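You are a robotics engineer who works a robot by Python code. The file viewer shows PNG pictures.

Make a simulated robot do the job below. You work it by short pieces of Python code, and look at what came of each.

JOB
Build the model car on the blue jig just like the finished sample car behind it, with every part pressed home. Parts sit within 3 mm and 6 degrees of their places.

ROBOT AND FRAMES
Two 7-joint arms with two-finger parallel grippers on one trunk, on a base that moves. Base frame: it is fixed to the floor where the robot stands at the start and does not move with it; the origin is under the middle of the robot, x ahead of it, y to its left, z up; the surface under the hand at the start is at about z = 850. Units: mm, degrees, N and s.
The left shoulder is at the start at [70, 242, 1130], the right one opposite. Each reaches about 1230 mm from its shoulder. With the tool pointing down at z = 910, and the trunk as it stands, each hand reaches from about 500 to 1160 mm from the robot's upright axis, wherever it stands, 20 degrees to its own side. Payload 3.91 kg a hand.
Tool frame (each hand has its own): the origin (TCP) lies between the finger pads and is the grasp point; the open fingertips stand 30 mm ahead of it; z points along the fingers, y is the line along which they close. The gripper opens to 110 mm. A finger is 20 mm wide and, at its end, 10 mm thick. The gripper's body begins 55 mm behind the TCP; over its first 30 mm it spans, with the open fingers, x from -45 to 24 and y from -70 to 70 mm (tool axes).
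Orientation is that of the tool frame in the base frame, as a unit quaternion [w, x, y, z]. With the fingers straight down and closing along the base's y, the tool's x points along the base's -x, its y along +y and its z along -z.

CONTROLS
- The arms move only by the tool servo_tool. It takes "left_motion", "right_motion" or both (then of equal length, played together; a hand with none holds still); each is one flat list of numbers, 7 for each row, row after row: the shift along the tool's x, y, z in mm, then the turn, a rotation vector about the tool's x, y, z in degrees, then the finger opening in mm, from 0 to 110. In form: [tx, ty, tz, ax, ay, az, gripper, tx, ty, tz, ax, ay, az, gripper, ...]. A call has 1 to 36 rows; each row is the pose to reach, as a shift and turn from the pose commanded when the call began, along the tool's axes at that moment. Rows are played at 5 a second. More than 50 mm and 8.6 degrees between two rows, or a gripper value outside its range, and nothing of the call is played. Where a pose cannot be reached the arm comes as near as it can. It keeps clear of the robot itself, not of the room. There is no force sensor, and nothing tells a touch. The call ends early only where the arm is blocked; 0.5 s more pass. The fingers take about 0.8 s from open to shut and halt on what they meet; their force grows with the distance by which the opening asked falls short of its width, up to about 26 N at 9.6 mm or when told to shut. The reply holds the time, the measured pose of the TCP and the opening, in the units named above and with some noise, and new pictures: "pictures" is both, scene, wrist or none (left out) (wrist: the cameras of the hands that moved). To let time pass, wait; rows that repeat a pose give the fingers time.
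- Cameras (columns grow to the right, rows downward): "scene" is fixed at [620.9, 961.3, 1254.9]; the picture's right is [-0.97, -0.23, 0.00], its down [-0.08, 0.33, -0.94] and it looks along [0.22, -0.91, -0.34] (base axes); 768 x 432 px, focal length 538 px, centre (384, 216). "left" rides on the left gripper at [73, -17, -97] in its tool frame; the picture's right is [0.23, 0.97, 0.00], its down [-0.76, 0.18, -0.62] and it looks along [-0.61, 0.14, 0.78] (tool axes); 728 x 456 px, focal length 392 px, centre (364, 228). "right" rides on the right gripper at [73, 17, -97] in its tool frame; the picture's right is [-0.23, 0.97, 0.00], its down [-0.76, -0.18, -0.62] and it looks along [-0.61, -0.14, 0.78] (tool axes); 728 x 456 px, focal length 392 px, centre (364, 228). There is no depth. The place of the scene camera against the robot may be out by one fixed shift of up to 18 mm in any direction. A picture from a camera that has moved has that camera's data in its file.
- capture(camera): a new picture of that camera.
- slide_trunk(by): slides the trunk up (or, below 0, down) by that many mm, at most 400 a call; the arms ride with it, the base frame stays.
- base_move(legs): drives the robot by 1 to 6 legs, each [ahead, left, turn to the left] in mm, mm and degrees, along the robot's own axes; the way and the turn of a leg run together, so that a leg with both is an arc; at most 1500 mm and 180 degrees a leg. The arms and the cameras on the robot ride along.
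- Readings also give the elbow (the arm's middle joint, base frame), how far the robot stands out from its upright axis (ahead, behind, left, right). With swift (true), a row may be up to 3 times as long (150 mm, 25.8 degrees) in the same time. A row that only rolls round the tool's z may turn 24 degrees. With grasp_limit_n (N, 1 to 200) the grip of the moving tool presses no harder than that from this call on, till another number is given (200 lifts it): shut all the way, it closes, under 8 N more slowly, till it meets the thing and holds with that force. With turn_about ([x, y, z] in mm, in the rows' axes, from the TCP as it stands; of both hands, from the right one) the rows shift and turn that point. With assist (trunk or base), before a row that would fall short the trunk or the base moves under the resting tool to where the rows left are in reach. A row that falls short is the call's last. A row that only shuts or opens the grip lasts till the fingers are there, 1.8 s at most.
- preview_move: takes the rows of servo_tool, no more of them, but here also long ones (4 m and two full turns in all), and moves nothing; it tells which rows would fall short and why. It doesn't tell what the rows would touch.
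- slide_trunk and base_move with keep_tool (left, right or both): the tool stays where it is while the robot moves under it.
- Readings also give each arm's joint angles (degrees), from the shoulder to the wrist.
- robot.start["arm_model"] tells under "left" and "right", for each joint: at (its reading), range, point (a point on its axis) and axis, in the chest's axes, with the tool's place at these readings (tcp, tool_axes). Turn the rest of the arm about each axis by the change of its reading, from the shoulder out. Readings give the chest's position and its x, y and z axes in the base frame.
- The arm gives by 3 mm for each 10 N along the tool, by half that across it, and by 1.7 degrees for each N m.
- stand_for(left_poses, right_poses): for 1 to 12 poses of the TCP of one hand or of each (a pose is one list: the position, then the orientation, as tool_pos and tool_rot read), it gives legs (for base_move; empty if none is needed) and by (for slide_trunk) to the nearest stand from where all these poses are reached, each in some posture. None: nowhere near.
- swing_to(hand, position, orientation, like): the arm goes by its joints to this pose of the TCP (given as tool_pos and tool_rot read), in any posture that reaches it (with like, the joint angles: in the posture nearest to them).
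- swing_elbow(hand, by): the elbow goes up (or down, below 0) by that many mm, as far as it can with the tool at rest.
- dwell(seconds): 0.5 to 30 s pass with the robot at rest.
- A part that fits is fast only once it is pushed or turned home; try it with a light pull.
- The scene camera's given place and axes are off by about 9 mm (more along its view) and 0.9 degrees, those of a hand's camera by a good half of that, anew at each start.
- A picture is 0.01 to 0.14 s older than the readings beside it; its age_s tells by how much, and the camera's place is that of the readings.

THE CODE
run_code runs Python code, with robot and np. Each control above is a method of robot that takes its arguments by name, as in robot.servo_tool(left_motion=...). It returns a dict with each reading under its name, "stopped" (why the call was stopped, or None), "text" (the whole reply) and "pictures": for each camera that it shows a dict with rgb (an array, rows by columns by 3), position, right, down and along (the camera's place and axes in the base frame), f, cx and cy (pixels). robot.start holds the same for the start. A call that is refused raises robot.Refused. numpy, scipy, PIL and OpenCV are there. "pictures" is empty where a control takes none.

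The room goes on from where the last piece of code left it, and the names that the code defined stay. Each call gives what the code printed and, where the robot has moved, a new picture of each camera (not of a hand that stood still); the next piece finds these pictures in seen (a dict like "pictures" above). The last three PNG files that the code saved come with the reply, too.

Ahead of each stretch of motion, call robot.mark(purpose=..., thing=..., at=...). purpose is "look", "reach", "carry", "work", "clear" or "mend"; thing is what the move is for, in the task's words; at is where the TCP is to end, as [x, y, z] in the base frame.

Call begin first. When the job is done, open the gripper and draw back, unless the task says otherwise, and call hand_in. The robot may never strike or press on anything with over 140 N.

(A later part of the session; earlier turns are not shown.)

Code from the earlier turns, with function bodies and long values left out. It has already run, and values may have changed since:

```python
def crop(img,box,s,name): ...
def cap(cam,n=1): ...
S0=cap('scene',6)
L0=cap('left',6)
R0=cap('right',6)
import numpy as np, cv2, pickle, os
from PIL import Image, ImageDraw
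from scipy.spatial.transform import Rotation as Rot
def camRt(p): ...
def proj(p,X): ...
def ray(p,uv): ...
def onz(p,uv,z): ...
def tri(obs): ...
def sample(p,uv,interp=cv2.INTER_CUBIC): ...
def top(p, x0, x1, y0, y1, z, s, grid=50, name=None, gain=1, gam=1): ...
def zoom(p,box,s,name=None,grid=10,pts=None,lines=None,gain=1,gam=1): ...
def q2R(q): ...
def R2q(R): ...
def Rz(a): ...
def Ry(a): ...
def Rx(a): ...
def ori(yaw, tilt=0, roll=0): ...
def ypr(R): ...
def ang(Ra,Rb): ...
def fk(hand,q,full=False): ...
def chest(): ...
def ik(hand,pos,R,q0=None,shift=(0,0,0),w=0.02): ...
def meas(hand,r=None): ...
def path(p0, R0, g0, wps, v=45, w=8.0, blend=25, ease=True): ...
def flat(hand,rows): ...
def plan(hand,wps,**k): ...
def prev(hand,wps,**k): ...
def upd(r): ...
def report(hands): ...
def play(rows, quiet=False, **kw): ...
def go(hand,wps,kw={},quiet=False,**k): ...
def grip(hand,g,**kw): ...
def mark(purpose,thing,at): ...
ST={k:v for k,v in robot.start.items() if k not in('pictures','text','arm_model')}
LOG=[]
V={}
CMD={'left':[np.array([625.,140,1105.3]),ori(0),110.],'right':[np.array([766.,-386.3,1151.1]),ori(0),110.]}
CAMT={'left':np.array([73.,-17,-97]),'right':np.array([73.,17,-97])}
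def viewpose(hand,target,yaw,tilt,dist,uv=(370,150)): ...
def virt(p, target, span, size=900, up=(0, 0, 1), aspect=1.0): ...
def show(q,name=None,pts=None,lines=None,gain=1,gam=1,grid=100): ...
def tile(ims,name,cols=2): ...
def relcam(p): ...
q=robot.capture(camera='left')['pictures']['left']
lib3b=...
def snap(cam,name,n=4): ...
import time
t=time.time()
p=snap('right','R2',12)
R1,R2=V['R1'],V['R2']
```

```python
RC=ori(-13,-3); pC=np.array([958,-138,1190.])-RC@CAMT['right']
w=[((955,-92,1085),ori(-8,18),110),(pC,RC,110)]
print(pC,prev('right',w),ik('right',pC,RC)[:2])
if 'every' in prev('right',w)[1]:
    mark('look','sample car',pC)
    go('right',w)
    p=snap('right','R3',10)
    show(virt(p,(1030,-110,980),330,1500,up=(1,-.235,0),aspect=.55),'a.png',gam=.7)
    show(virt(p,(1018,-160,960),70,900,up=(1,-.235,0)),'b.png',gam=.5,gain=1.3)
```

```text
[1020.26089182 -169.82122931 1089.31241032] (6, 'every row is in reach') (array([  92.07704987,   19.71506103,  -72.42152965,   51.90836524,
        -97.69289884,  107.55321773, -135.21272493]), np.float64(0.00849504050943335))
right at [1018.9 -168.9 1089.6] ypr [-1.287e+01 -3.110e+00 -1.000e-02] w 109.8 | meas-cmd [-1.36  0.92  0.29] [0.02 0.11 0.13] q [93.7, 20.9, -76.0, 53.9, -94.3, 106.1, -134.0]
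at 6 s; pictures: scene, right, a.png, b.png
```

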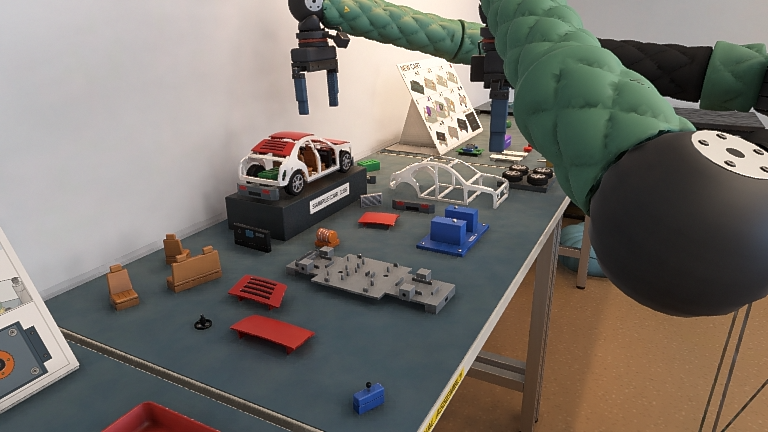

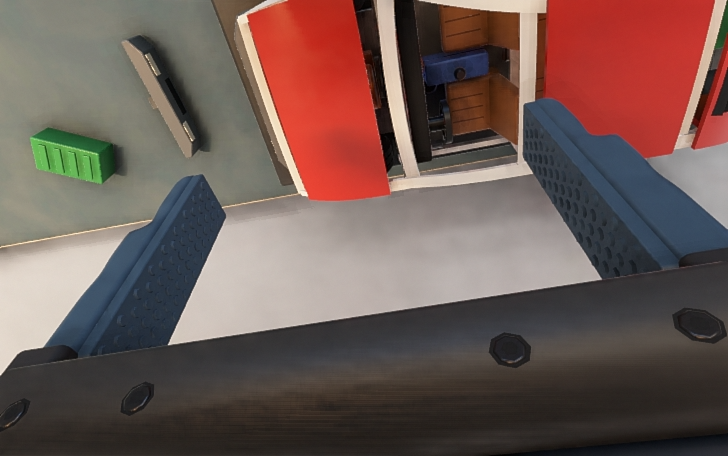

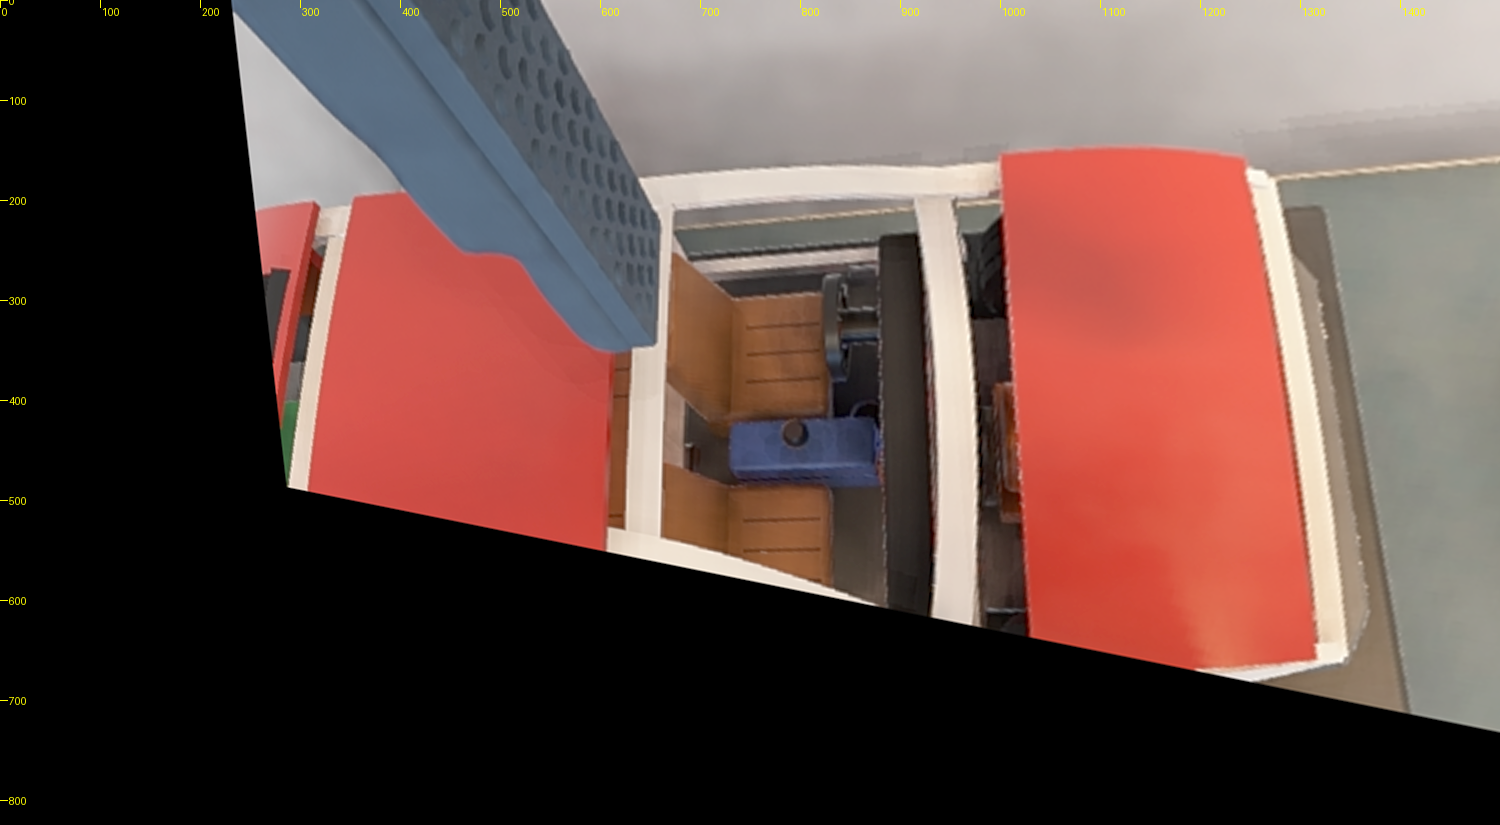

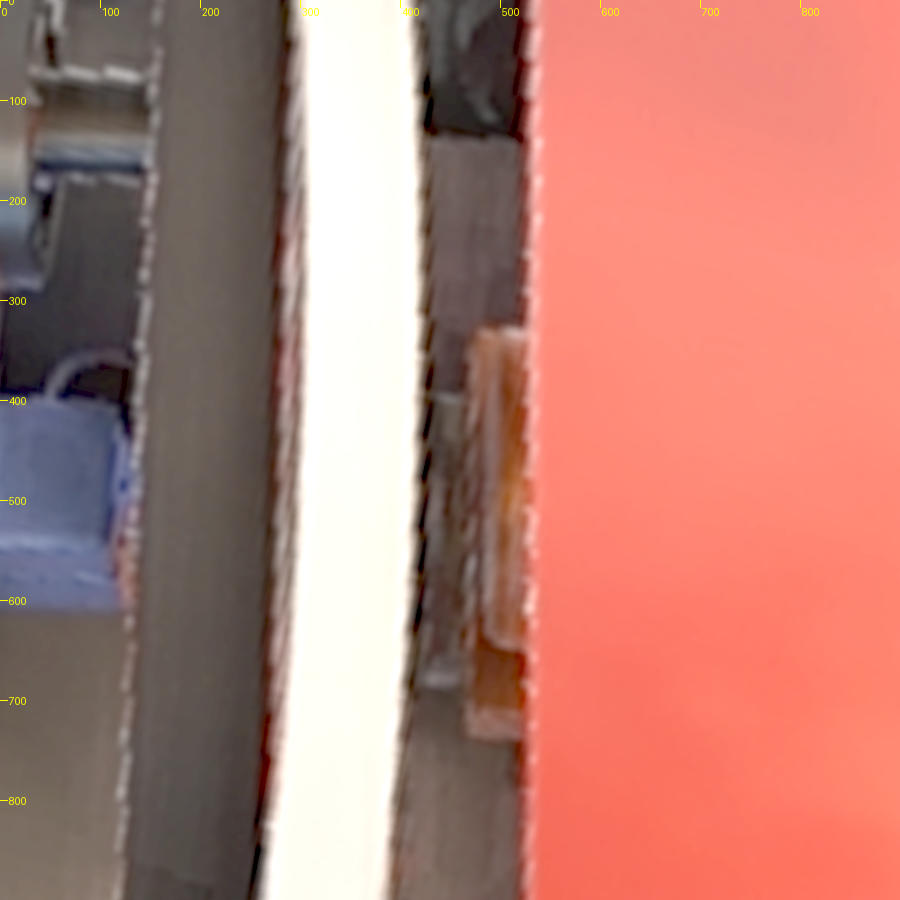

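```python
wl=[((800,192,995),ori(72,0),110)]
wr=[((990,-330,1085),ori(-28,0),110),((955,-432,990),ori(-40,0),110)]
print(prev('left',wl),prev('right',wr))
print(ik('left',wl[0][0],wl[0][1])[0], ik('left',(748,228,890),ori(165),q0=[88,44,-67,110,-80,90,50])[:2], ik('left',(722,65,940),ori(77),q0=[88,44,-67,110,-80,90,-20])[:2])
mark('reach','chassis',wl[0][0])
rl=plan('left',wl); rr=plan('right',wr,v=38)
print(len(rl),len(rr))
play({'left':rl,'right':rr})
snap('left','L1',6); snap('right','R4',6); snap('scene','S1',6)
top(V['L1'],660,990,110,320,864,4,name='a.png',grid=20)
```

```text
(10, 'every row is in reach') (8, 'every row is in reach')
[ 82.5724488   42.18938092 -73.03391181 100.2661782  -93.55259645
 102.76367014 -51.14398279] (array([ 79.48810492,  49.67897637, -81.06661872, 108.40720766,
       -96.33110755,  93.02053511,  43.0406688 ]), np.float64(0.0014615783757247062)) (array([ 84.09073369,  35.63866818, -81.82058752, 108.87224928,
       -93.18355282,  96.10759121, -30.27326805]), np.float64(0.001544922538227945))
10 10
left at [798.9 192.6 996.2] ypr [71.77  0.23  0.12] w 110.1 | meas-cmd [-1.1  0.6  1.2] [ 0.25  0.04 -0.23] q [89.4, 43.7, -82.5, 100.8, -89.7, 96.9, -51.1]
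right at [ 953.5 -430.9  991.3] ypr [-39.77  -0.     0.  ] w 109.8 | meas-cmd [-1.5  1.1  1.3] [0.   0.   0.23] q [85.9, 45.0, -75.7, 70.4, -96.9, 99.2, -115.9]
at 10 s; pictures: scene, right, left, a.png
```

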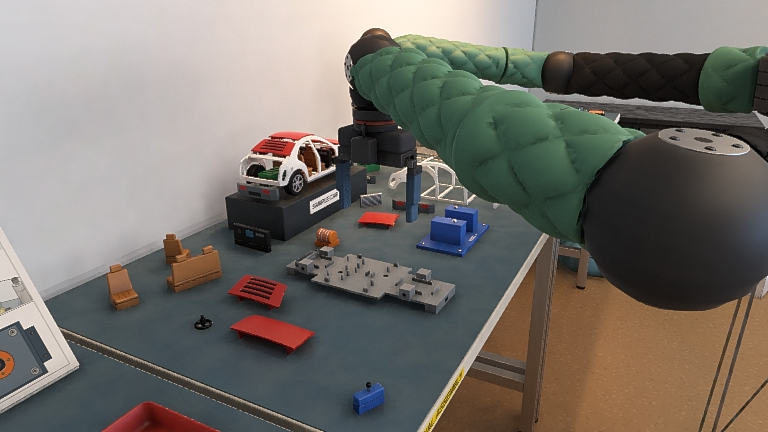

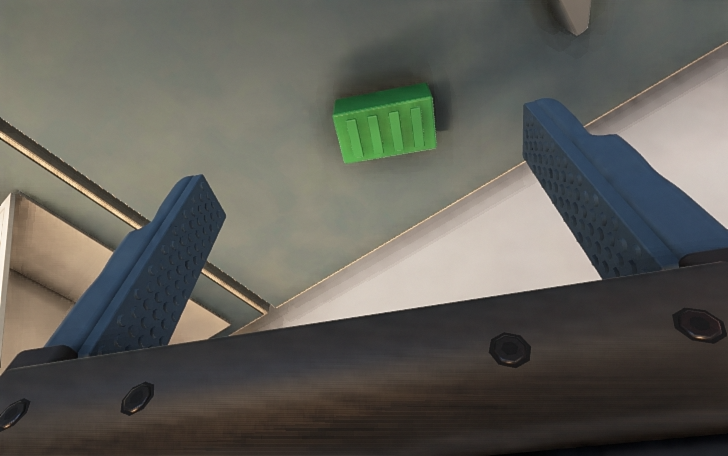

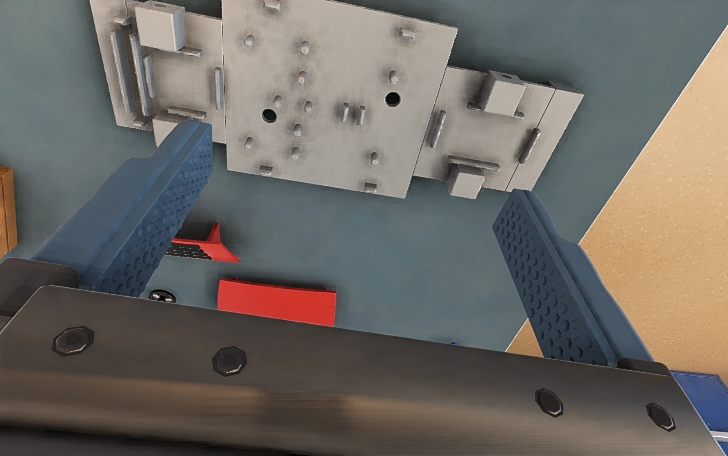

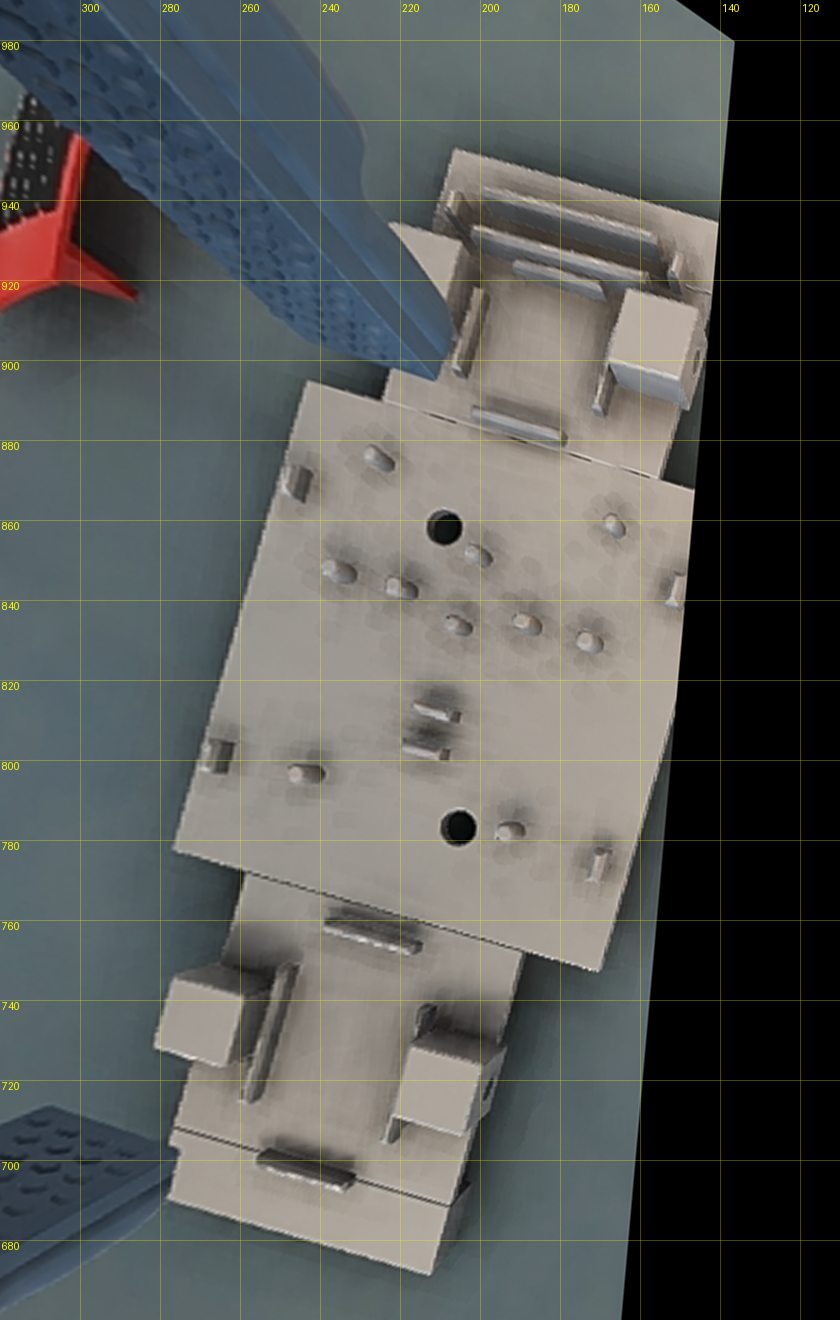

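```python
lib4=r'''
def T4(R,t):
    T=np.eye(4);T[:3,:3]=R;T[:3,3]=t;return T
def xf(T,X): return np.asarray(X,float)@T[:3,:3].T+T[:3,3]
def inv(T): return np.linalg.inv(T)
def pose(x,y,z,yaw,pitch=0,roll=0): return T4(Rz(yaw)@Ry(pitch)@Rx(roll),[x,y,z])
def unpose(T):
    e=Rot.from_matrix(T[:3,:3]).as_euler('ZYX',degrees=True); return np.r_[T[:3,3],e]
def rect(p,T,a0,a1,b0,b1,c,s,axes='xy',grid=10,name=None,gain=1,gam=1,lines=None):
    # picture of the plane axes[0] (right), axes[1] (up) of frame T at third coordinate c
    ia,ib='xyz'.index(axes[0]),'xyz'.index(axes[1]); ic=3-ia-ib
    A=a0+(np.arange(int((a1-a0)*s))+.5)/s; B=b1-(np.arange(int((b1-b0)*s))+.5)/s
    X=np.zeros((len(B),len(A),3)); X[...,ia]=A[None]; X[...,ib]=B[:,None]; X[...,ic]=c
    im=sample(p,proj(p,xf(T,X))); im=(255*np.clip(im/255.*gain,0,1)**gam).astype(np.uint8)
    I=Image.fromarray(im); d=ImageDraw.Draw(I,'RGBA')
    if grid:
        for a in np.arange(np.ceil(a0/grid)*grid,a1,grid):
            d.line([((a-a0)*s,0),((a-a0)*s,I.height)],fill=(255,255,0,45)); d.text(((a-a0)*s+2,2),'%g'%a,fill=(255,255,0,255))
        for b in np.arange(np.ceil(b0/grid)*grid,b1,grid):
            d.line([(0,(b1-b)*s),(I.width,(b1-b)*s)],fill=(255,255,0,45)); d.text((2,(b1-b)*s),'%g'%b,fill=(255,255,0,255))
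    if lines is not None:
        for L in lines: d.line([((q[0]-a0)*s,(b1-q[1])*s) for q in L],fill=(0,255,255,220))
    if name: I.save(name)
    return I
'''
open('lib4.py','w').write(lib4); exec(lib4)
Tc=pose(820.8,207.2,864,-16)
tile([rect(V['L1'],Tc,-150,140,-65,65,0,5),rect(V['L0'],Tc,-150,140,-65,65,0,5)],'a.png',1)
zoom(V['L1'],(80,0,330,190),6,'b.png')
zoom(V['L1'],(330,10,590,210),6,'c.png')
```

```text
at 10 s; pictures: a.png, b.png, c.png
```

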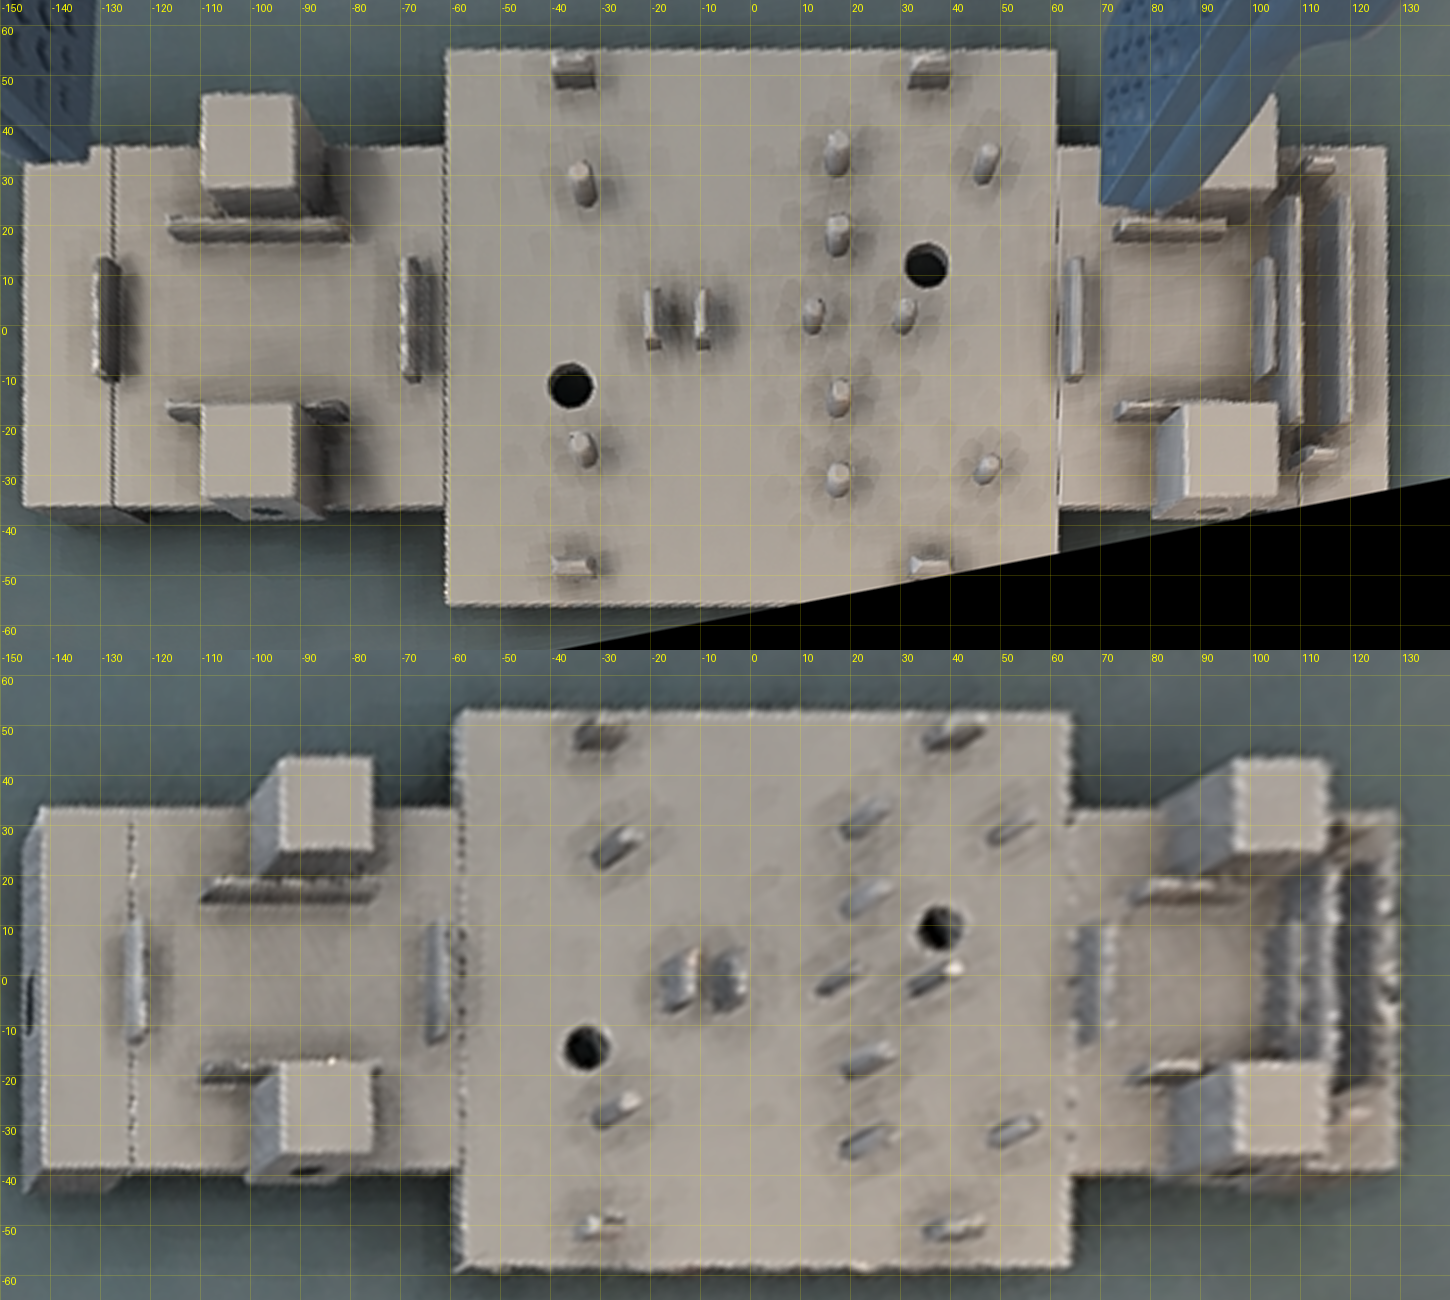

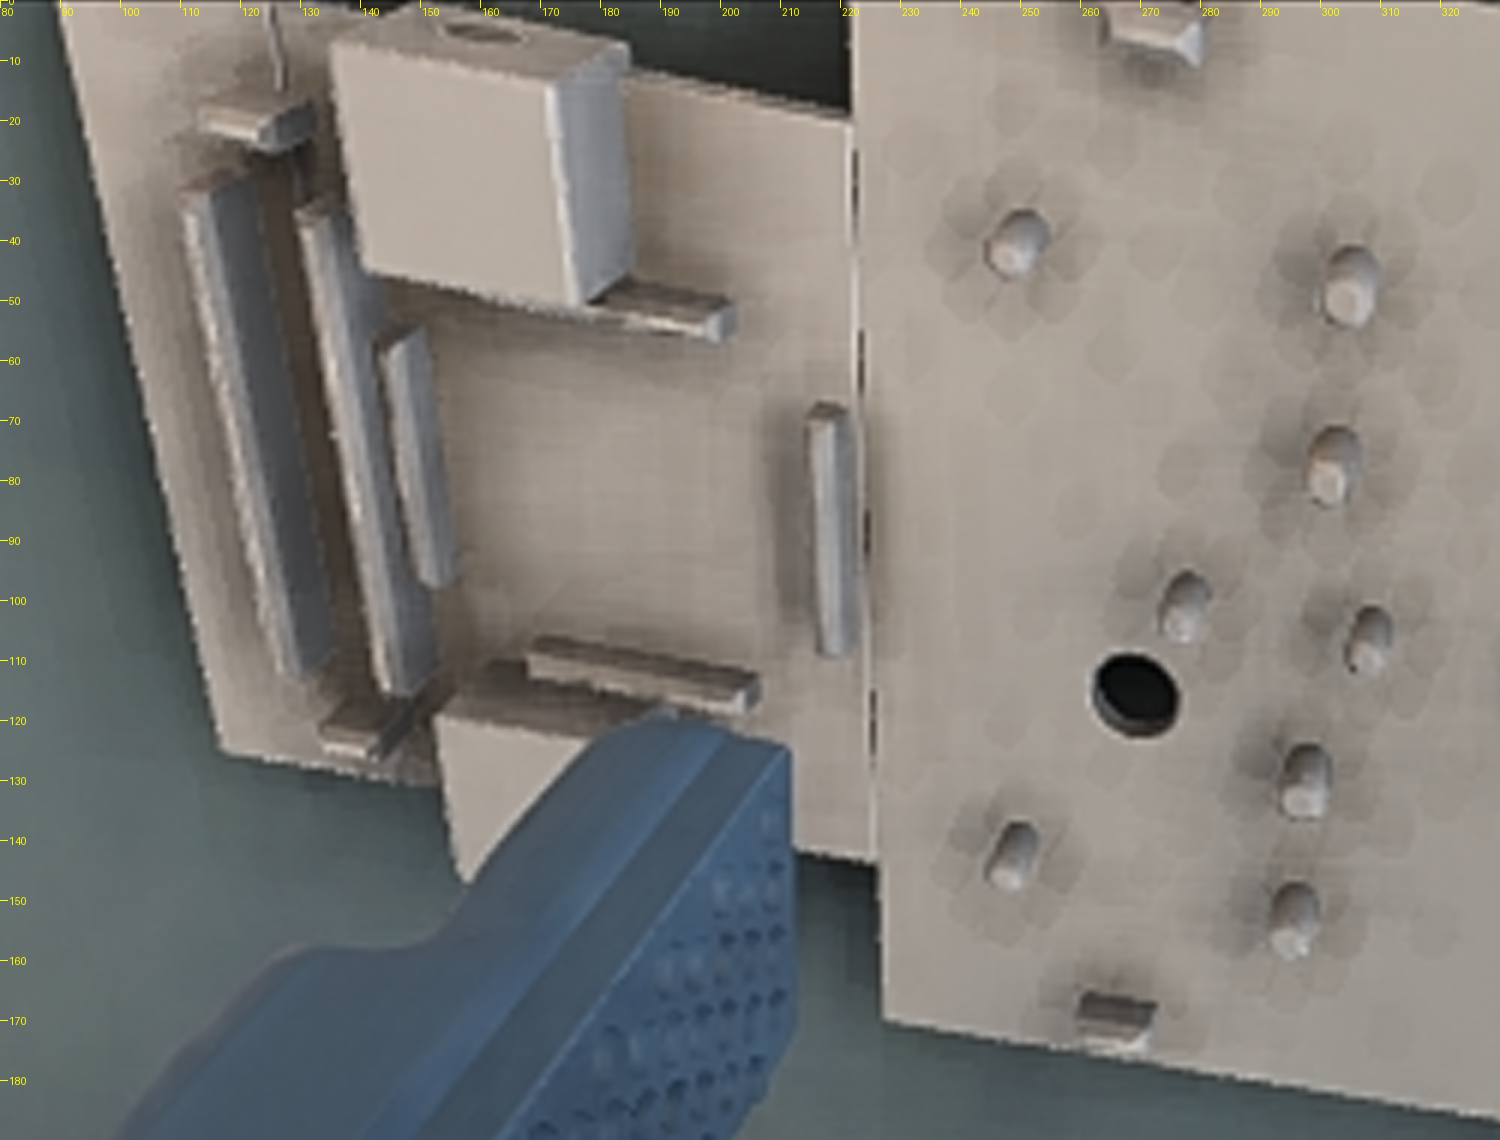

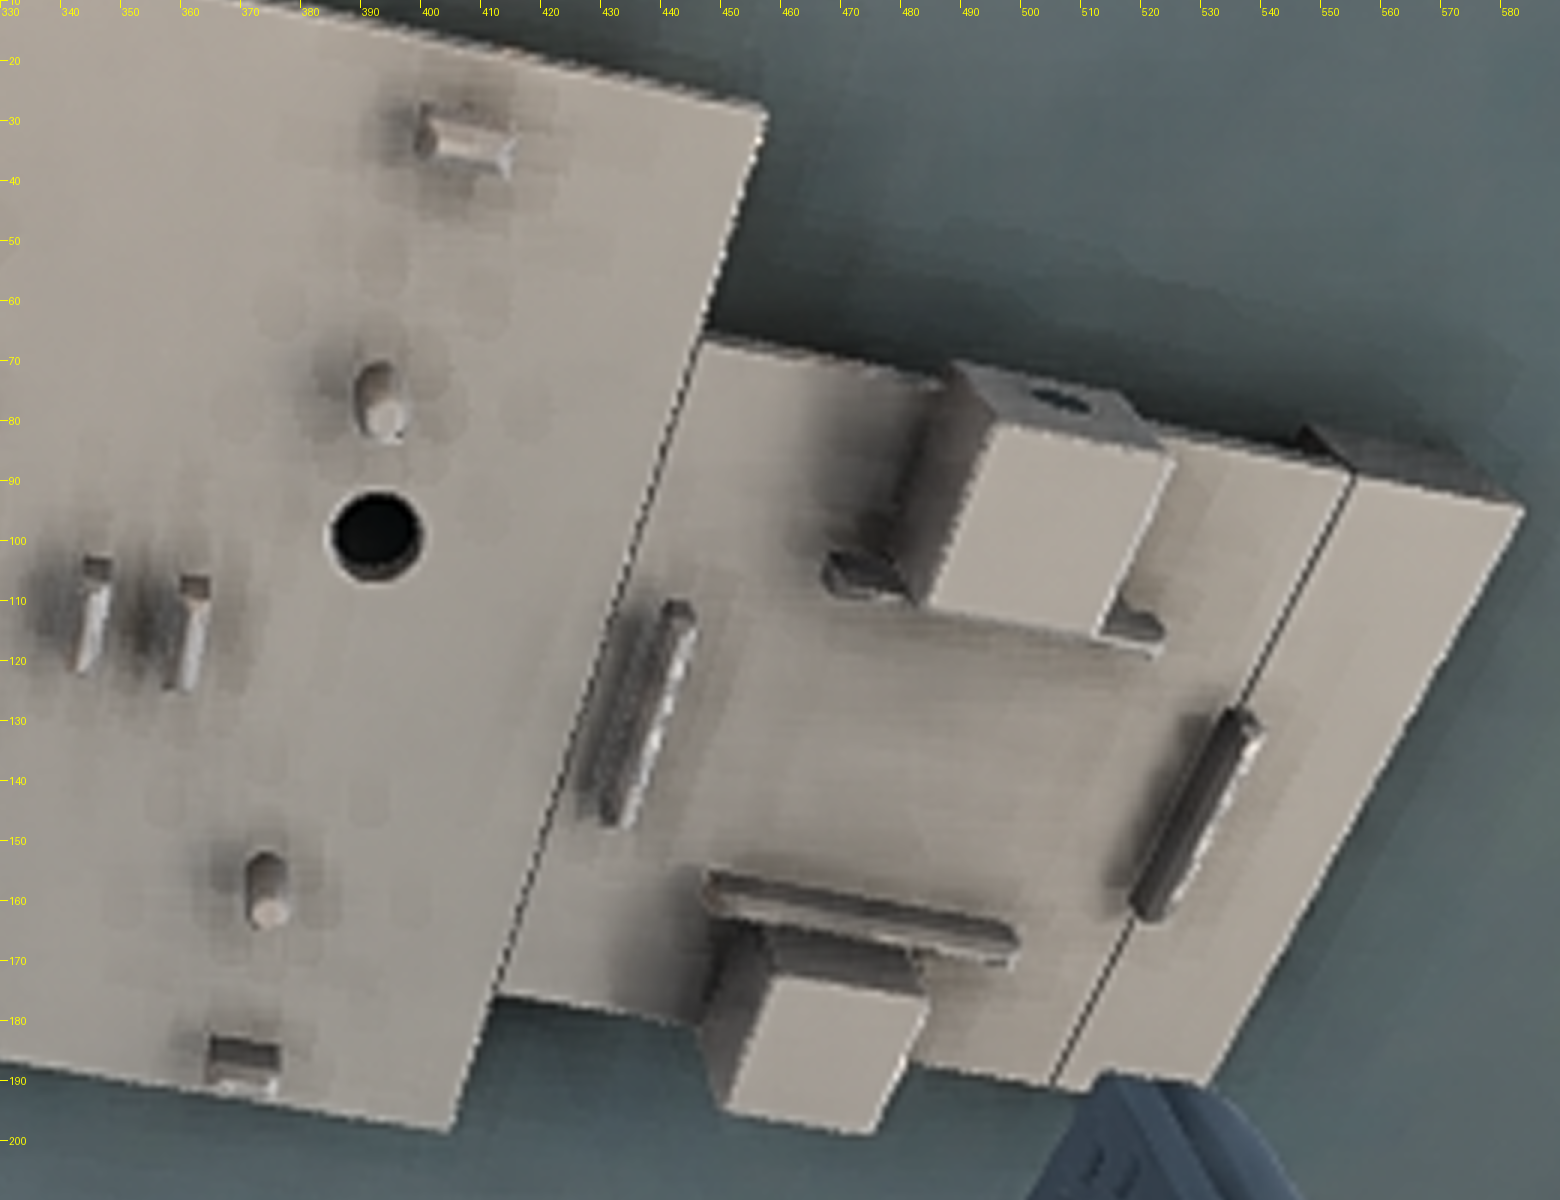

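```python
lib5=r'''
from scipy import ndimage as ndi
import scipy.sparse as sps
CAMT={'left':np.array([73.,-17,-97]),'right':np.array([73.,17,-97])}
def _nomR(s):
    a=np.array([-0.6072,s*0.1428,0.7816]); a/=np.linalg.norm(a)
    r=np.array([s*0.2289,0.9735,0]); r-=a*(r@a); r/=np.linalg.norm(r)
    return np.array([r,np.cross(a,r),a]).T
CAMR={'left':_nomR(1),'right':_nomR(-1)}
if 'PAR' not in globals(): PAR={};PRI={};OBJ={};BIAS={'left':np.zeros(3),'right':np.zeros(3)}
def par(n,v,s=None,reset=False):
    if n not in PAR or reset:
        PAR[n]=float(v); PRI[n]=(float(v),s)
    return n
D6=['x','y','z','a','b','c']
def par6(n,v,s,reset=False):
    for k,a,b in zip(D6,v,s): par(n+'.'+k,a,b,reset)
def get6(n,P=None):
    P=PAR if P is None else P
    return np.array([P[n+'.'+k] for k in D6])
def rv(v):
    v=np.radians(v); th=np.sqrt(v@v)
    K=np.array([[0,-v[2],v[1]],[v[2],0,-v[0]],[-v[1],v[0],0]])
    return np.eye(3)+K if th<1e-9 else np.eye(3)+np.sin(th)/th*K+(1-np.cos(th))/th**2*K@K
for h in('left','right'): par6('he_'+h,[0]*6,[4,4,4,.6,.6,.6])
par6('he_scene',[0]*6,[15,15,15,1.2,1.2,1.2])
for h in('left','right','scene'): par('f_'+h,0,1e-4)
def handeye(h,P=None):
    d=get6('he_'+h,P); return T4(rv(d[3:])@CAMR[h],CAMT[h]+d[:3])
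def reg_view(p):
    n=p['name']
    if p['cam']=='scene': return
    h=p['cam']; Rc,t=camRt(p['raw']); R2=Rc.T@CAMR[h].T; P1,R1=p['tcp']; Pc,Rcm,_=p['cmd']
    Rm=Rot.from_matrix([R1,R2]).mean().as_matrix(); P2=t-Rm@CAMT[h]
    p['mean']=((P1+P2)/2,Rm)
    Pm=(P1+P2)/2; Pb=Pc+p.setdefault('bias',BIAS[h].copy())
    if np.linalg.norm(Pm-Pb)<3 and ang(Rm,Rcm)<0.8 and not p.get('touch'): Pm=0.5*Pm+0.5*Pb; Rm=Rot.from_matrix([Rm,Rcm]).mean().as_matrix()
    p['T0']=T4(Rm,Pm)
    par6('v_'+n,[0]*6,[.6,.6,.6,.12,.12,.12],reset=True)
def tcpT(p,P=None):
    d=get6('v_'+p['name'],P); T=p['T0']; return T4(rv(d[3:])@T[:3,:3],T[:3,3]+d[:3])
def camT(p,P=None):
    if p['cam']=='scene':
        d=get6('he_scene',P); R,t=camRt(p['raw']); return T4(rv(d[3:])@R.T,t+d[:3])
    return tcpT(p,P)@handeye(p['cam'],P)
def apply_cal(p):
    if p['cam']!='scene' and 'T0' not in p: reg_view(p)
    T=camT(p); p['position']=T[:3,3];p['right']=T[:3,0];p['down']=T[:3,1];p['along']=T[:3,2]; p['f']=p['raw']['f']*(1+PAR['f_'+p['cam']])
def apply_all():
    for p in V.values(): apply_cal(p)
class Sh:
    def __init__(s,cam=None): s.S=[];s.occ=[];s.cam=cam;s.lab=[]
    def line(s,a,b,lab=''): s.S.append((a,b)); s.lab.append(lab)
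    def poly(s,pts,closed=True,lab=''):
        for i in range(len(pts)-(0 if closed else 1)): s.line(pts[i],pts[(i+1)%len(pts)],lab)
    def box(s,x0,x1,y0,y1,z0,z1,e='tvb',occ=True,lab=''):
        c=[(x0,y0),(x1,y0),(x1,y1),(x0,y1)]
        if 't' in e: s.poly([(x,y,z1) for x,y in c],lab=lab)
        if 'b' in e: s.poly([(x,y,z0) for x,y in c],lab=lab)
        if 'v' in e:
            for x,y in c: s.line((x,y,z0),(x,y,z1),lab)
        if occ: s.occ.append((min(x0,x1),max(x0,x1),min(y0,y1),max(y0,y1),min(z0,z1),max(z0,z1)))
    def circ(s,c,ax,r,n=12,lab=''):
        i,j=[(1,2),(2,0),(0,1)][ax]; r=r/np.cos(np.pi/n); a=np.arange(n)*2*np.pi/n
        X=np.tile(np.array(c,float),(n,1)); X[:,i]+=r*np.cos(a); X[:,j]+=r*np.sin(a)
        s.poly([tuple(x) for x in X],lab='o'+lab)
    def cyl(s,c,ax,r,h,lab=''):
        c=np.array(c,float); e=np.eye(3)[ax]; v=s.cam-c; v=v-e*(v@e); D=np.sqrt(v@v)+1e-9; v=v/D; n=np.cross(e,v); k=min(r/D,.9)
        for sg in(1,-1):
            o=c+r*(sg*n*np.sqrt(1-k*k)+v*k); s.line(tuple(o),tuple(o+e*h),lab)
def newobj(name,shape,p6,sig,parent=None):
    OBJ[name]={'shape':shape,'parent':parent}; par6(name,p6,sig,reset=True)
def objT(name,p=None,P=None):
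    d=get6(name,P); T=T4(rv(np.array([0,0,d[3]]))@rv(np.array([0,d[4],0]))@rv(np.array([d[5],0,0])),d[:3]); pa=OBJ[name]['parent']
    if pa is None: return T
    if pa=='tool': return tcpT(p,P)@T
    if isinstance(pa,tuple): return tcpT(V[pa[1]],P)@T
    return objT(pa,p,P)@T
def geom(name,p,P=None):
    P=PAR if P is None else P
    T=objT(name,p,P); C=camT(p,P); M=inv(C)@T; s=Sh(inv(M)[:3,3]); s.p=p; OBJ[name]['shape'](s,P); return s,M
def hitbox(o,X,boxes,eps=0.35):
    d=X-o; L=np.linalg.norm(d,axis=1); hit=np.zeros(len(X),bool); d=np.where(np.abs(d)<1e-9,1e-9,d)
    for b in boxes:
        lo=np.array(b[0::2])+eps; hi=np.array(b[1::2])-eps
        t1=(lo-o)/d;t2=(hi-o)/d; tn=np.minimum(t1,t2).max(1); tf=np.maximum(t1,t2).min(1)
        hit|=(tn<tf)&(tn<1)&(tf>0)
    return hit
def fingerboxes(w,m=1.0):
    B=[(-45,26+m,-75,75,-90,-53)]
    for s in(1,-1):
        for z0,z1,t,xx in((8,30+m,11,10.5),(-56,8,20,12)):
            y=sorted([s*(w/2-m),s*(w/2+t+m)]); B.append((-xx-m,xx+m,y[0],y[1],z0,z1))
    return B
def pix(p,Xc,P=None):
    f=p['raw']['f']*(1+(PAR if P is None else P)['f_'+p['cam']]); return Xc[...,:2]/Xc[...,2:]*f+np.array([p['cx'],p['cy']])
def samples(name,p,step=3.0,others=()):
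    s,M=geom(name,p); S=np.array(s.S,float); Sc=xf(M,S); ok=(Sc[...,2]>15).all(1); U=pix(p,Sc)
    idx=[];tt=[]
    for i in np.nonzero(ok)[0]:
        L=np.linalg.norm(U[i,1]-U[i,0])
        if s.lab[i].startswith('o'): idx.append(i);tt.append(.5);continue
        if L<3.5: continue
        n=int(min(max(1,(L-3)/step),40)); t=(1.5+(L-3)*(np.arange(n)+.5)/n)/L
        idx+=[i]*n; tt+=list(t)
    idx=np.array(idx,int);tt=np.array(tt)
    if len(idx)==0: return idx,tt,np.zeros((0,2)),np.zeros((0,2)),s
    X=S[idx,0]*(1-tt[:,None])+S[idx,1]*tt[:,None]; Xc=xf(M,X); u=pix(p,Xc)
    H,W=p['rgb'].shape[:2]; vis=(u[:,0]>3)&(u[:,0]<W-3)&(u[:,1]>3)&(u[:,1]<H-3)
    vis&=~hitbox(s.cam,X,s.occ)
    for o in others:
        if o==name or OBJ[o]['shape'] is fingers: continue
        so,Mo=geom(o,p); vis&=~hitbox(so.cam,xf(inv(Mo),Xc),so.occ,eps=-0.5 if OBJ[o].get('fat',1) else .35)
    if p['cam']!='scene' and OBJ[name]['shape'] is not fingers:
        HE=handeye(p['cam']); vis&=~hitbox(HE[:3,3],xf(HE,Xc),fingerboxes(p['w']),eps=0)
    for poly in p.get('mask',[]):
        vis&=np.array([cv2.pointPolygonTest(np.array(poly,np.float32),(float(a),float(b)),False)<0 for a,b in u])
    t=U[idx,1]-U[idx,0]; t/=np.linalg.norm(t,axis=1,keepdims=True)+1e-9; n=np.stack([-t[:,1],t[:,0]],1)
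    return idx[vis],tt[vis],u[vis],n[vis],s
def find_edges(p,u,n,r,thr=4):
    if len(u)==0: return np.zeros(0),np.zeros(0)
    im=p['rgb'].astype(np.float32)
    o=np.arange(-r-2,r+2.01,.25); t=np.stack([n[:,1],-n[:,0]],1); prof=0
    for k in(-1,0,1):
        q=(u[:,None]+o[None,:,None]*n[:,None]+k*t[:,None]-.5).astype(np.float32)
        prof=prof+cv2.remap(im,q[...,0],q[...,1],cv2.INTER_CUBIC,borderMode=cv2.BORDER_REPLICATE)/3
    prof=np.sqrt(np.maximum(prof,0)+8)*20
    g=np.linalg.norm(ndi.gaussian_filter1d(prof,2.0,axis=1,order=1),axis=2)*4/1.7
    pk=np.zeros_like(g,bool); pk[:,1:-1]=(g[:,1:-1]>=g[:,:-2])&(g[:,1:-1]>g[:,2:]); pk&=(np.abs(o)<=r)[None]
    sc=np.where(pk,g*np.exp(-.5*(o/(r*.7))**2),0); j=np.clip(sc.argmax(1),1,len(o)-2); i=np.arange(len(u))
    a,b,c=g[i,j-1],g[i,j],g[i,j+1]; off=o[j]+.25*.5*(a-c)/np.minimum(a-2*b+c,-1e-6)
    w=np.where((sc.max(1)>0)&(b>thr),np.minimum(b/20,1),0)
    return off,w
PTS=[]   # (view, obj or None, function P->xyz in the object frame, uv, sigma)
class Track(dict):
    def __getitem__(s,k): s.used.add(k); return dict.__getitem__(s,k)
def fit(pairs,free,rs=(4,2.5,1.5,1.5),sig=0.6,pts=(),extra=(),verbose=True,thr=4,commit=True,step=3.0):
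    # pairs: dict view -> list of objects; free: names or prefixes
    names=[k for k in PAR if any(k==f or (f[-1] in '._*' and k.startswith(f.rstrip('*'))) for f in free)]
    ix={k:i for i,k in enumerate(names)}; old={k:PAR[k] for k in names}
    for r in rs:
        B=[];info=[]
        for vn,objs in pairs.items():
            p=V[vn]
            for o in objs:
                if o[0]=='~': continue
                idx,tt,u,n,s=samples(o,p,step,[x.lstrip('~') for x in objs]); off,w=find_edges(p,u,n,r,thr); k=w>0
                if k.sum()==0: continue
                def fn(P,o=o,p=p,idx=idx[k],tt=tt[k,None],q=(u+n*off[:,None])[k],n=n[k],w=w[k]):
                    s,M=geom(o,p,P); S=np.array(s.S,float); X=S[idx,0]*(1-tt)+S[idx,1]*tt
                    return ((pix(p,xf(M,X),P)-q)*n).sum(1)*w/sig
                B.append((fn,True)); info.append((vn,o,int(k.sum()),len(k),w[k]))
        for vn,o,g,uv,sg in pts:
            def fn(P,p=V[vn],o=o,g=g,uv=np.array(uv),sg=sg):
                X=np.array(g(P),float); X=X if o is None else xf(objT(o,p,P),X)
                return (pix(p,xf(inv(camT(p,P)),X),P)-uv)/sg
            B.append((fn,False))
        for fn in extra: B.append((fn,False))
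        for it in range(3):
            Hs=np.zeros((len(names),)*2); gs=np.zeros(len(names)); res=[]
            for fn,rob in B:
                P=Track(PAR);P.used=set(); r0=np.atleast_1d(fn(P)); res.append(r0); us=[k for k in P.used if k in ix]
                if not us: continue
                J=np.zeros((len(r0),len(us))); P=dict(PAR)
                for j,k in enumerate(us):
                    e=1e-5 if k.startswith('f_') else 1e-3
                    P[k]+=e; J[:,j]=(fn(P)-r0)/e; P[k]=PAR[k]
                wt=1/(1+(r0/(max(r/3,.45)/sig))**2) if rob else 1/(1+(r0/4)**2)
                ii=[ix[k] for k in us]; Hs[np.ix_(ii,ii)]+=J.T@(J*wt[:,None]); gs[ii]+=J.T@(wt*r0)
            for k,i in ix.items():
                m,sg=PRI[k]; sg=sg or 50.; Hs[i,i]+=1/sg**2; gs[i]+=(PAR[k]-m)/sg**2
            dx=-np.linalg.solve(Hs,gs)
            for k,i in ix.items(): PAR[k]+=dx[i]
    sd=np.sqrt(np.diag(np.linalg.inv(Hs))); global SD,RES; SD=dict(zip(names,sd)); RES=res
    if verbose:
        print(' | '.join('%s/%s %d/%d %.2f'%(a,b,c,d,np.median(np.abs(e)*sig/w)) for (a,b,c,d,w),e in zip(info,res)))
        if len(pts): print('pts',[np.round(e*q[4],1).tolist() for e,q in zip(res[len(info):],pts)])
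    out={k:PAR[k] for k in names}
    if not commit: PAR.update(old)
    apply_all(); return out
def pp(*pre):
    for f in pre:
        print(f,' '.join('%s=%.2f(%.2f)'%(k[len(f):],PAR[k],SD.get(k,0)) for k in PAR if k.startswith(f)))
def over(vn,objs,box=None,s=None,name=None,gam=1,gain=1,maxpx=1300,pad=12,dots=True):
    p=V[vn]; A=[samples(o,p,2.0,[x.lstrip('~') for x in objs]) for o in objs if o[0]!='~']; u=np.concatenate([a[2] for a in A])
    if box is None: box=(max(0,int(u[:,0].min()-pad)),max(0,int(u[:,1].min()-pad)),int(u[:,0].max()+pad),int(u[:,1].max()+pad))
    if s is None: s=min(maxpx/(box[2]-box[0]),maxpx*.8/(box[3]-box[1]),12)
    I=zoom(p,box,s,gam=gam,gain=gain,grid=10 if s>4 else 50); d=ImageDraw.Draw(I)
    for a,b in u:
        x,y=(a-box[0])*s,(b-box[1])*s; d.rectangle([x-.9,y-.9,x+.9,y+.9],fill=(255,0,255))
    if name: I.save(name)
    return I
def fingers(s,P):
    h=s.p['cam']; w=s.p['w']/2+P['fg.dw']
    for g in(1,-1):
        s.line((P['fg.x'],g*w,P['fg.z']),(-P['fg.x'],g*w,P['fg.z']))
        s.line((-P['fg.x'],g*w,P['fg.z']),(-P['fg.x'],g*w,-20))
        s.line((P['fg.x'],g*w,P['fg.z']),(P['fg.x'],g*w,-20))
par('fg.dw',0,.7);par('fg.x',10,.5);par('fg.z',30,.5)
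def save_state():
    pickle.dump({'PAR':PAR,'PRI':PRI,'CMD':CMD,'BIAS':BIAS,'ST':ST},open('state.pkl','wb'))
'''
open('lib5.py','w').write(lib5); exec(lib5)
for n in('R1','R2','R3','R4'): V[n]['bias']=np.array([-1.3,0,0.8])
V['R0']['bias']=np.array([-1.3,0,0.8])
apply_all()
for n,p in V.items():
    if p['cam']!='scene': print(n,np.round(p['mean'][0]-p['cmd'][0],2),np.round(Rot.from_matrix(p['mean'][1]@p['cmd'][1].T).as_rotvec(degrees=True),2))
newobj('fing',fingers,[0]*6,[1e-3]*6,'tool')
tile([over('L1',['fing'],(60,100,260,320),3.3,gam=.6),over('L1',['fing'],(470,160,670,380),3.3,gam=.6),over('R4',['fing'],(60,150,260,370),3.3,gam=.6),over('R4',['fing'],(490,80,690,300),3.3,gam=.6)],'a.png')
```

```text
L0 [-0.21 -1.04 -0.33] [ 0.1   0.07 -0.03]
R0 [-0.4  -1.31 -0.33] [0.   0.13 0.06]
R1 [-2.44 -0.01  0.74] [-0.15 -0.11  0.12]
R2 [-2.21 -1.61  0.83] [-0.07 -0.14 -0.16]
R3 [-2.01  0.85 -0.03] [0.05 0.21 0.19]
L1 [-1.    1.05  0.64] [ 0.21  0.02 -0.27]
R4 [-1.76  1.33  1.5 ] [-0.02  0.01  0.29]
at 10 s; pictures: a.png
```

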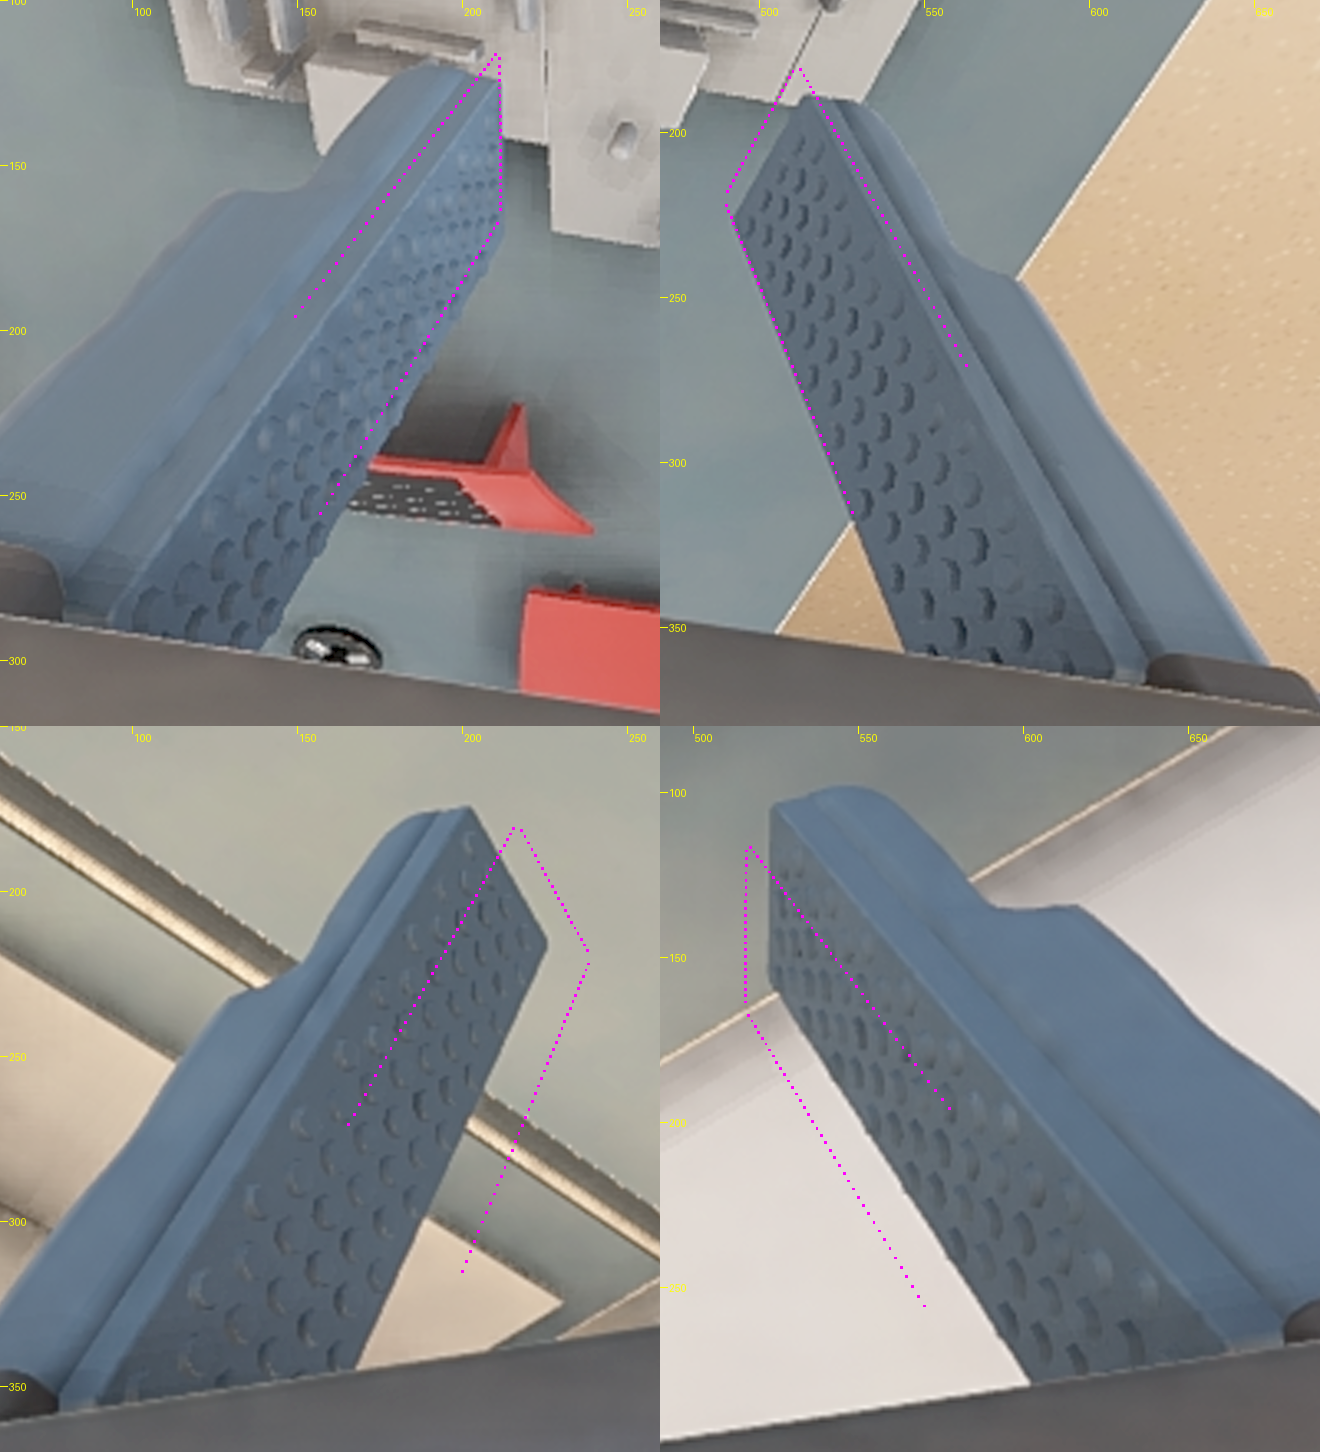

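```python
def fingers(s,P):
    w=s.p['w']/2+P['fg.dw']
    for g in(1,-1):
        s.line((P['fg.x'],g*w,P['fg.z']),(-P['fg.x'],g*w,P['fg.z']))
        s.line((-P['fg.x'],g*w,P['fg.z']),(-P['fg.x2'],g*w,-12))
        s.line((P['fg.x'],g*w,P['fg.z']),(P['fg.x2'],g*w,-25))
    s.line((P['fg.bx'],-35,P['fg.bz']),(P['fg.bx'],35,P['fg.bz']))
par('fg.x2',10,.5);par('fg.bx',24,2);par('fg.bz',-55,2)
OBJ['fing']['shape']=fingers
def fp(sx,sy,w=55): return lambda P:(sx*P['fg.x'],sy*(w+P['fg.dw']),P['fg.z'])
FP=[('L1','fing',fp(1,-1),(211.3,124),.7),('L1','fing',fp(-1,-1),(212.3,171),1.5),('L1','fing',fp(1,1),(514.5,189.3),.7),('L1','fing',fp(-1,1),(492.5,228),.7),
('R4','fing',fp(1,-1),(202.3,174.5),.7),('R4','fing',fp(-1,-1),(225.7,216),.7),('R4','fing',fp(1,1),(524,103.5),.7),('R4','fing',fp(-1,1),(523,159),1.5)]
fit({},['he_left.','he_right.','fg.'],rs=(1,),pts=FP); pp('he_left.','he_right.','fg.')
tile([over('L1',['fing'],(40,100,700,380),2.1,gam=.6),over('R4',['fing'],(40,80,700,380),2.1,gam=.6)],'a.png',1)
for k,v in dict(mx=60.5,my=55,ny=35.7,xr=-144,xf=126,t=4,el=18,d=16,hr=-93.5,hf=88.5,hs=8.6,hh=16,ho=38,hi=21,ox=35.4,oy=11.9,orr=4.2).items(): par('ch.'+k,v,3)
def chassis(s,P):
    g=lambda k:P['ch.'+k]
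    mx,my,ny,xr,xf_,t=g('mx'),g('my'),g('ny'),g('xr'),g('xf'),g('t')
    s.poly([(x,y,0) for x,y in[(xr,-ny),(-mx,-ny),(-mx,-my),(mx,-my),(mx,-ny),(xf_,-ny),(xf_,ny),(mx,ny),(mx,my),(-mx,my),(-mx,ny),(xr,ny)]])
    s.box(-mx,mx,-my,my,-t,0,e='b'); s.box(xr,xf_,-ny,ny,-t,0,e='')
    s.box(xr,xr+g('el'),-ny,ny,-g('d'),0,e='b'); s.box(xf_-g('el'),xf_,-ny,ny,-g('d'),0,e='b')
    for x in(g('hr'),g('hf')):
        for sg in(1,-1): s.box(x-g('hs'),x+g('hs'),sg*g('hi'),sg*g('ho'),0,g('hh'),e='tv')
    for sg in(1,-1): s.circ((sg*g('ox'),sg*g('oy'),0),2,g('orr'))
newobj('chT',chassis,[820.8,207.2,866,-16,0,0],[20,20,10,5,.01,.01])
zoom(V['S0'],(410,195,500,265),11,'b.png')
zoom(V['L0'],(60,0,290,170),6,'c.png')
```

```text
pts [[0.1, -0.2], [-0.6, 1.2], [-0.0, -0.1], [-0.0, 0.0], [-0.2, -0.3], [0.4, 0.2], [-0.0, 0.5], [-0.1, -2.0]]
he_left. x=2.08(1.42) y=-0.77(1.53) z=1.62(1.57) a=0.27(0.47) b=0.03(0.53) c=-0.17(0.29)
he_right. x=-6.19(1.35) y=0.11(1.48) z=5.55(1.50) a=-0.03(0.48) b=-0.06(0.53) c=0.05(0.27)
fg. dw=0.74(0.58) x=9.64(0.16) z=29.89(0.49) x2=10.00(0.50) bx=24.00(2.00) bz=-55.00(2.00)
at 10 s; pictures: a.png, b.png, c.png
```

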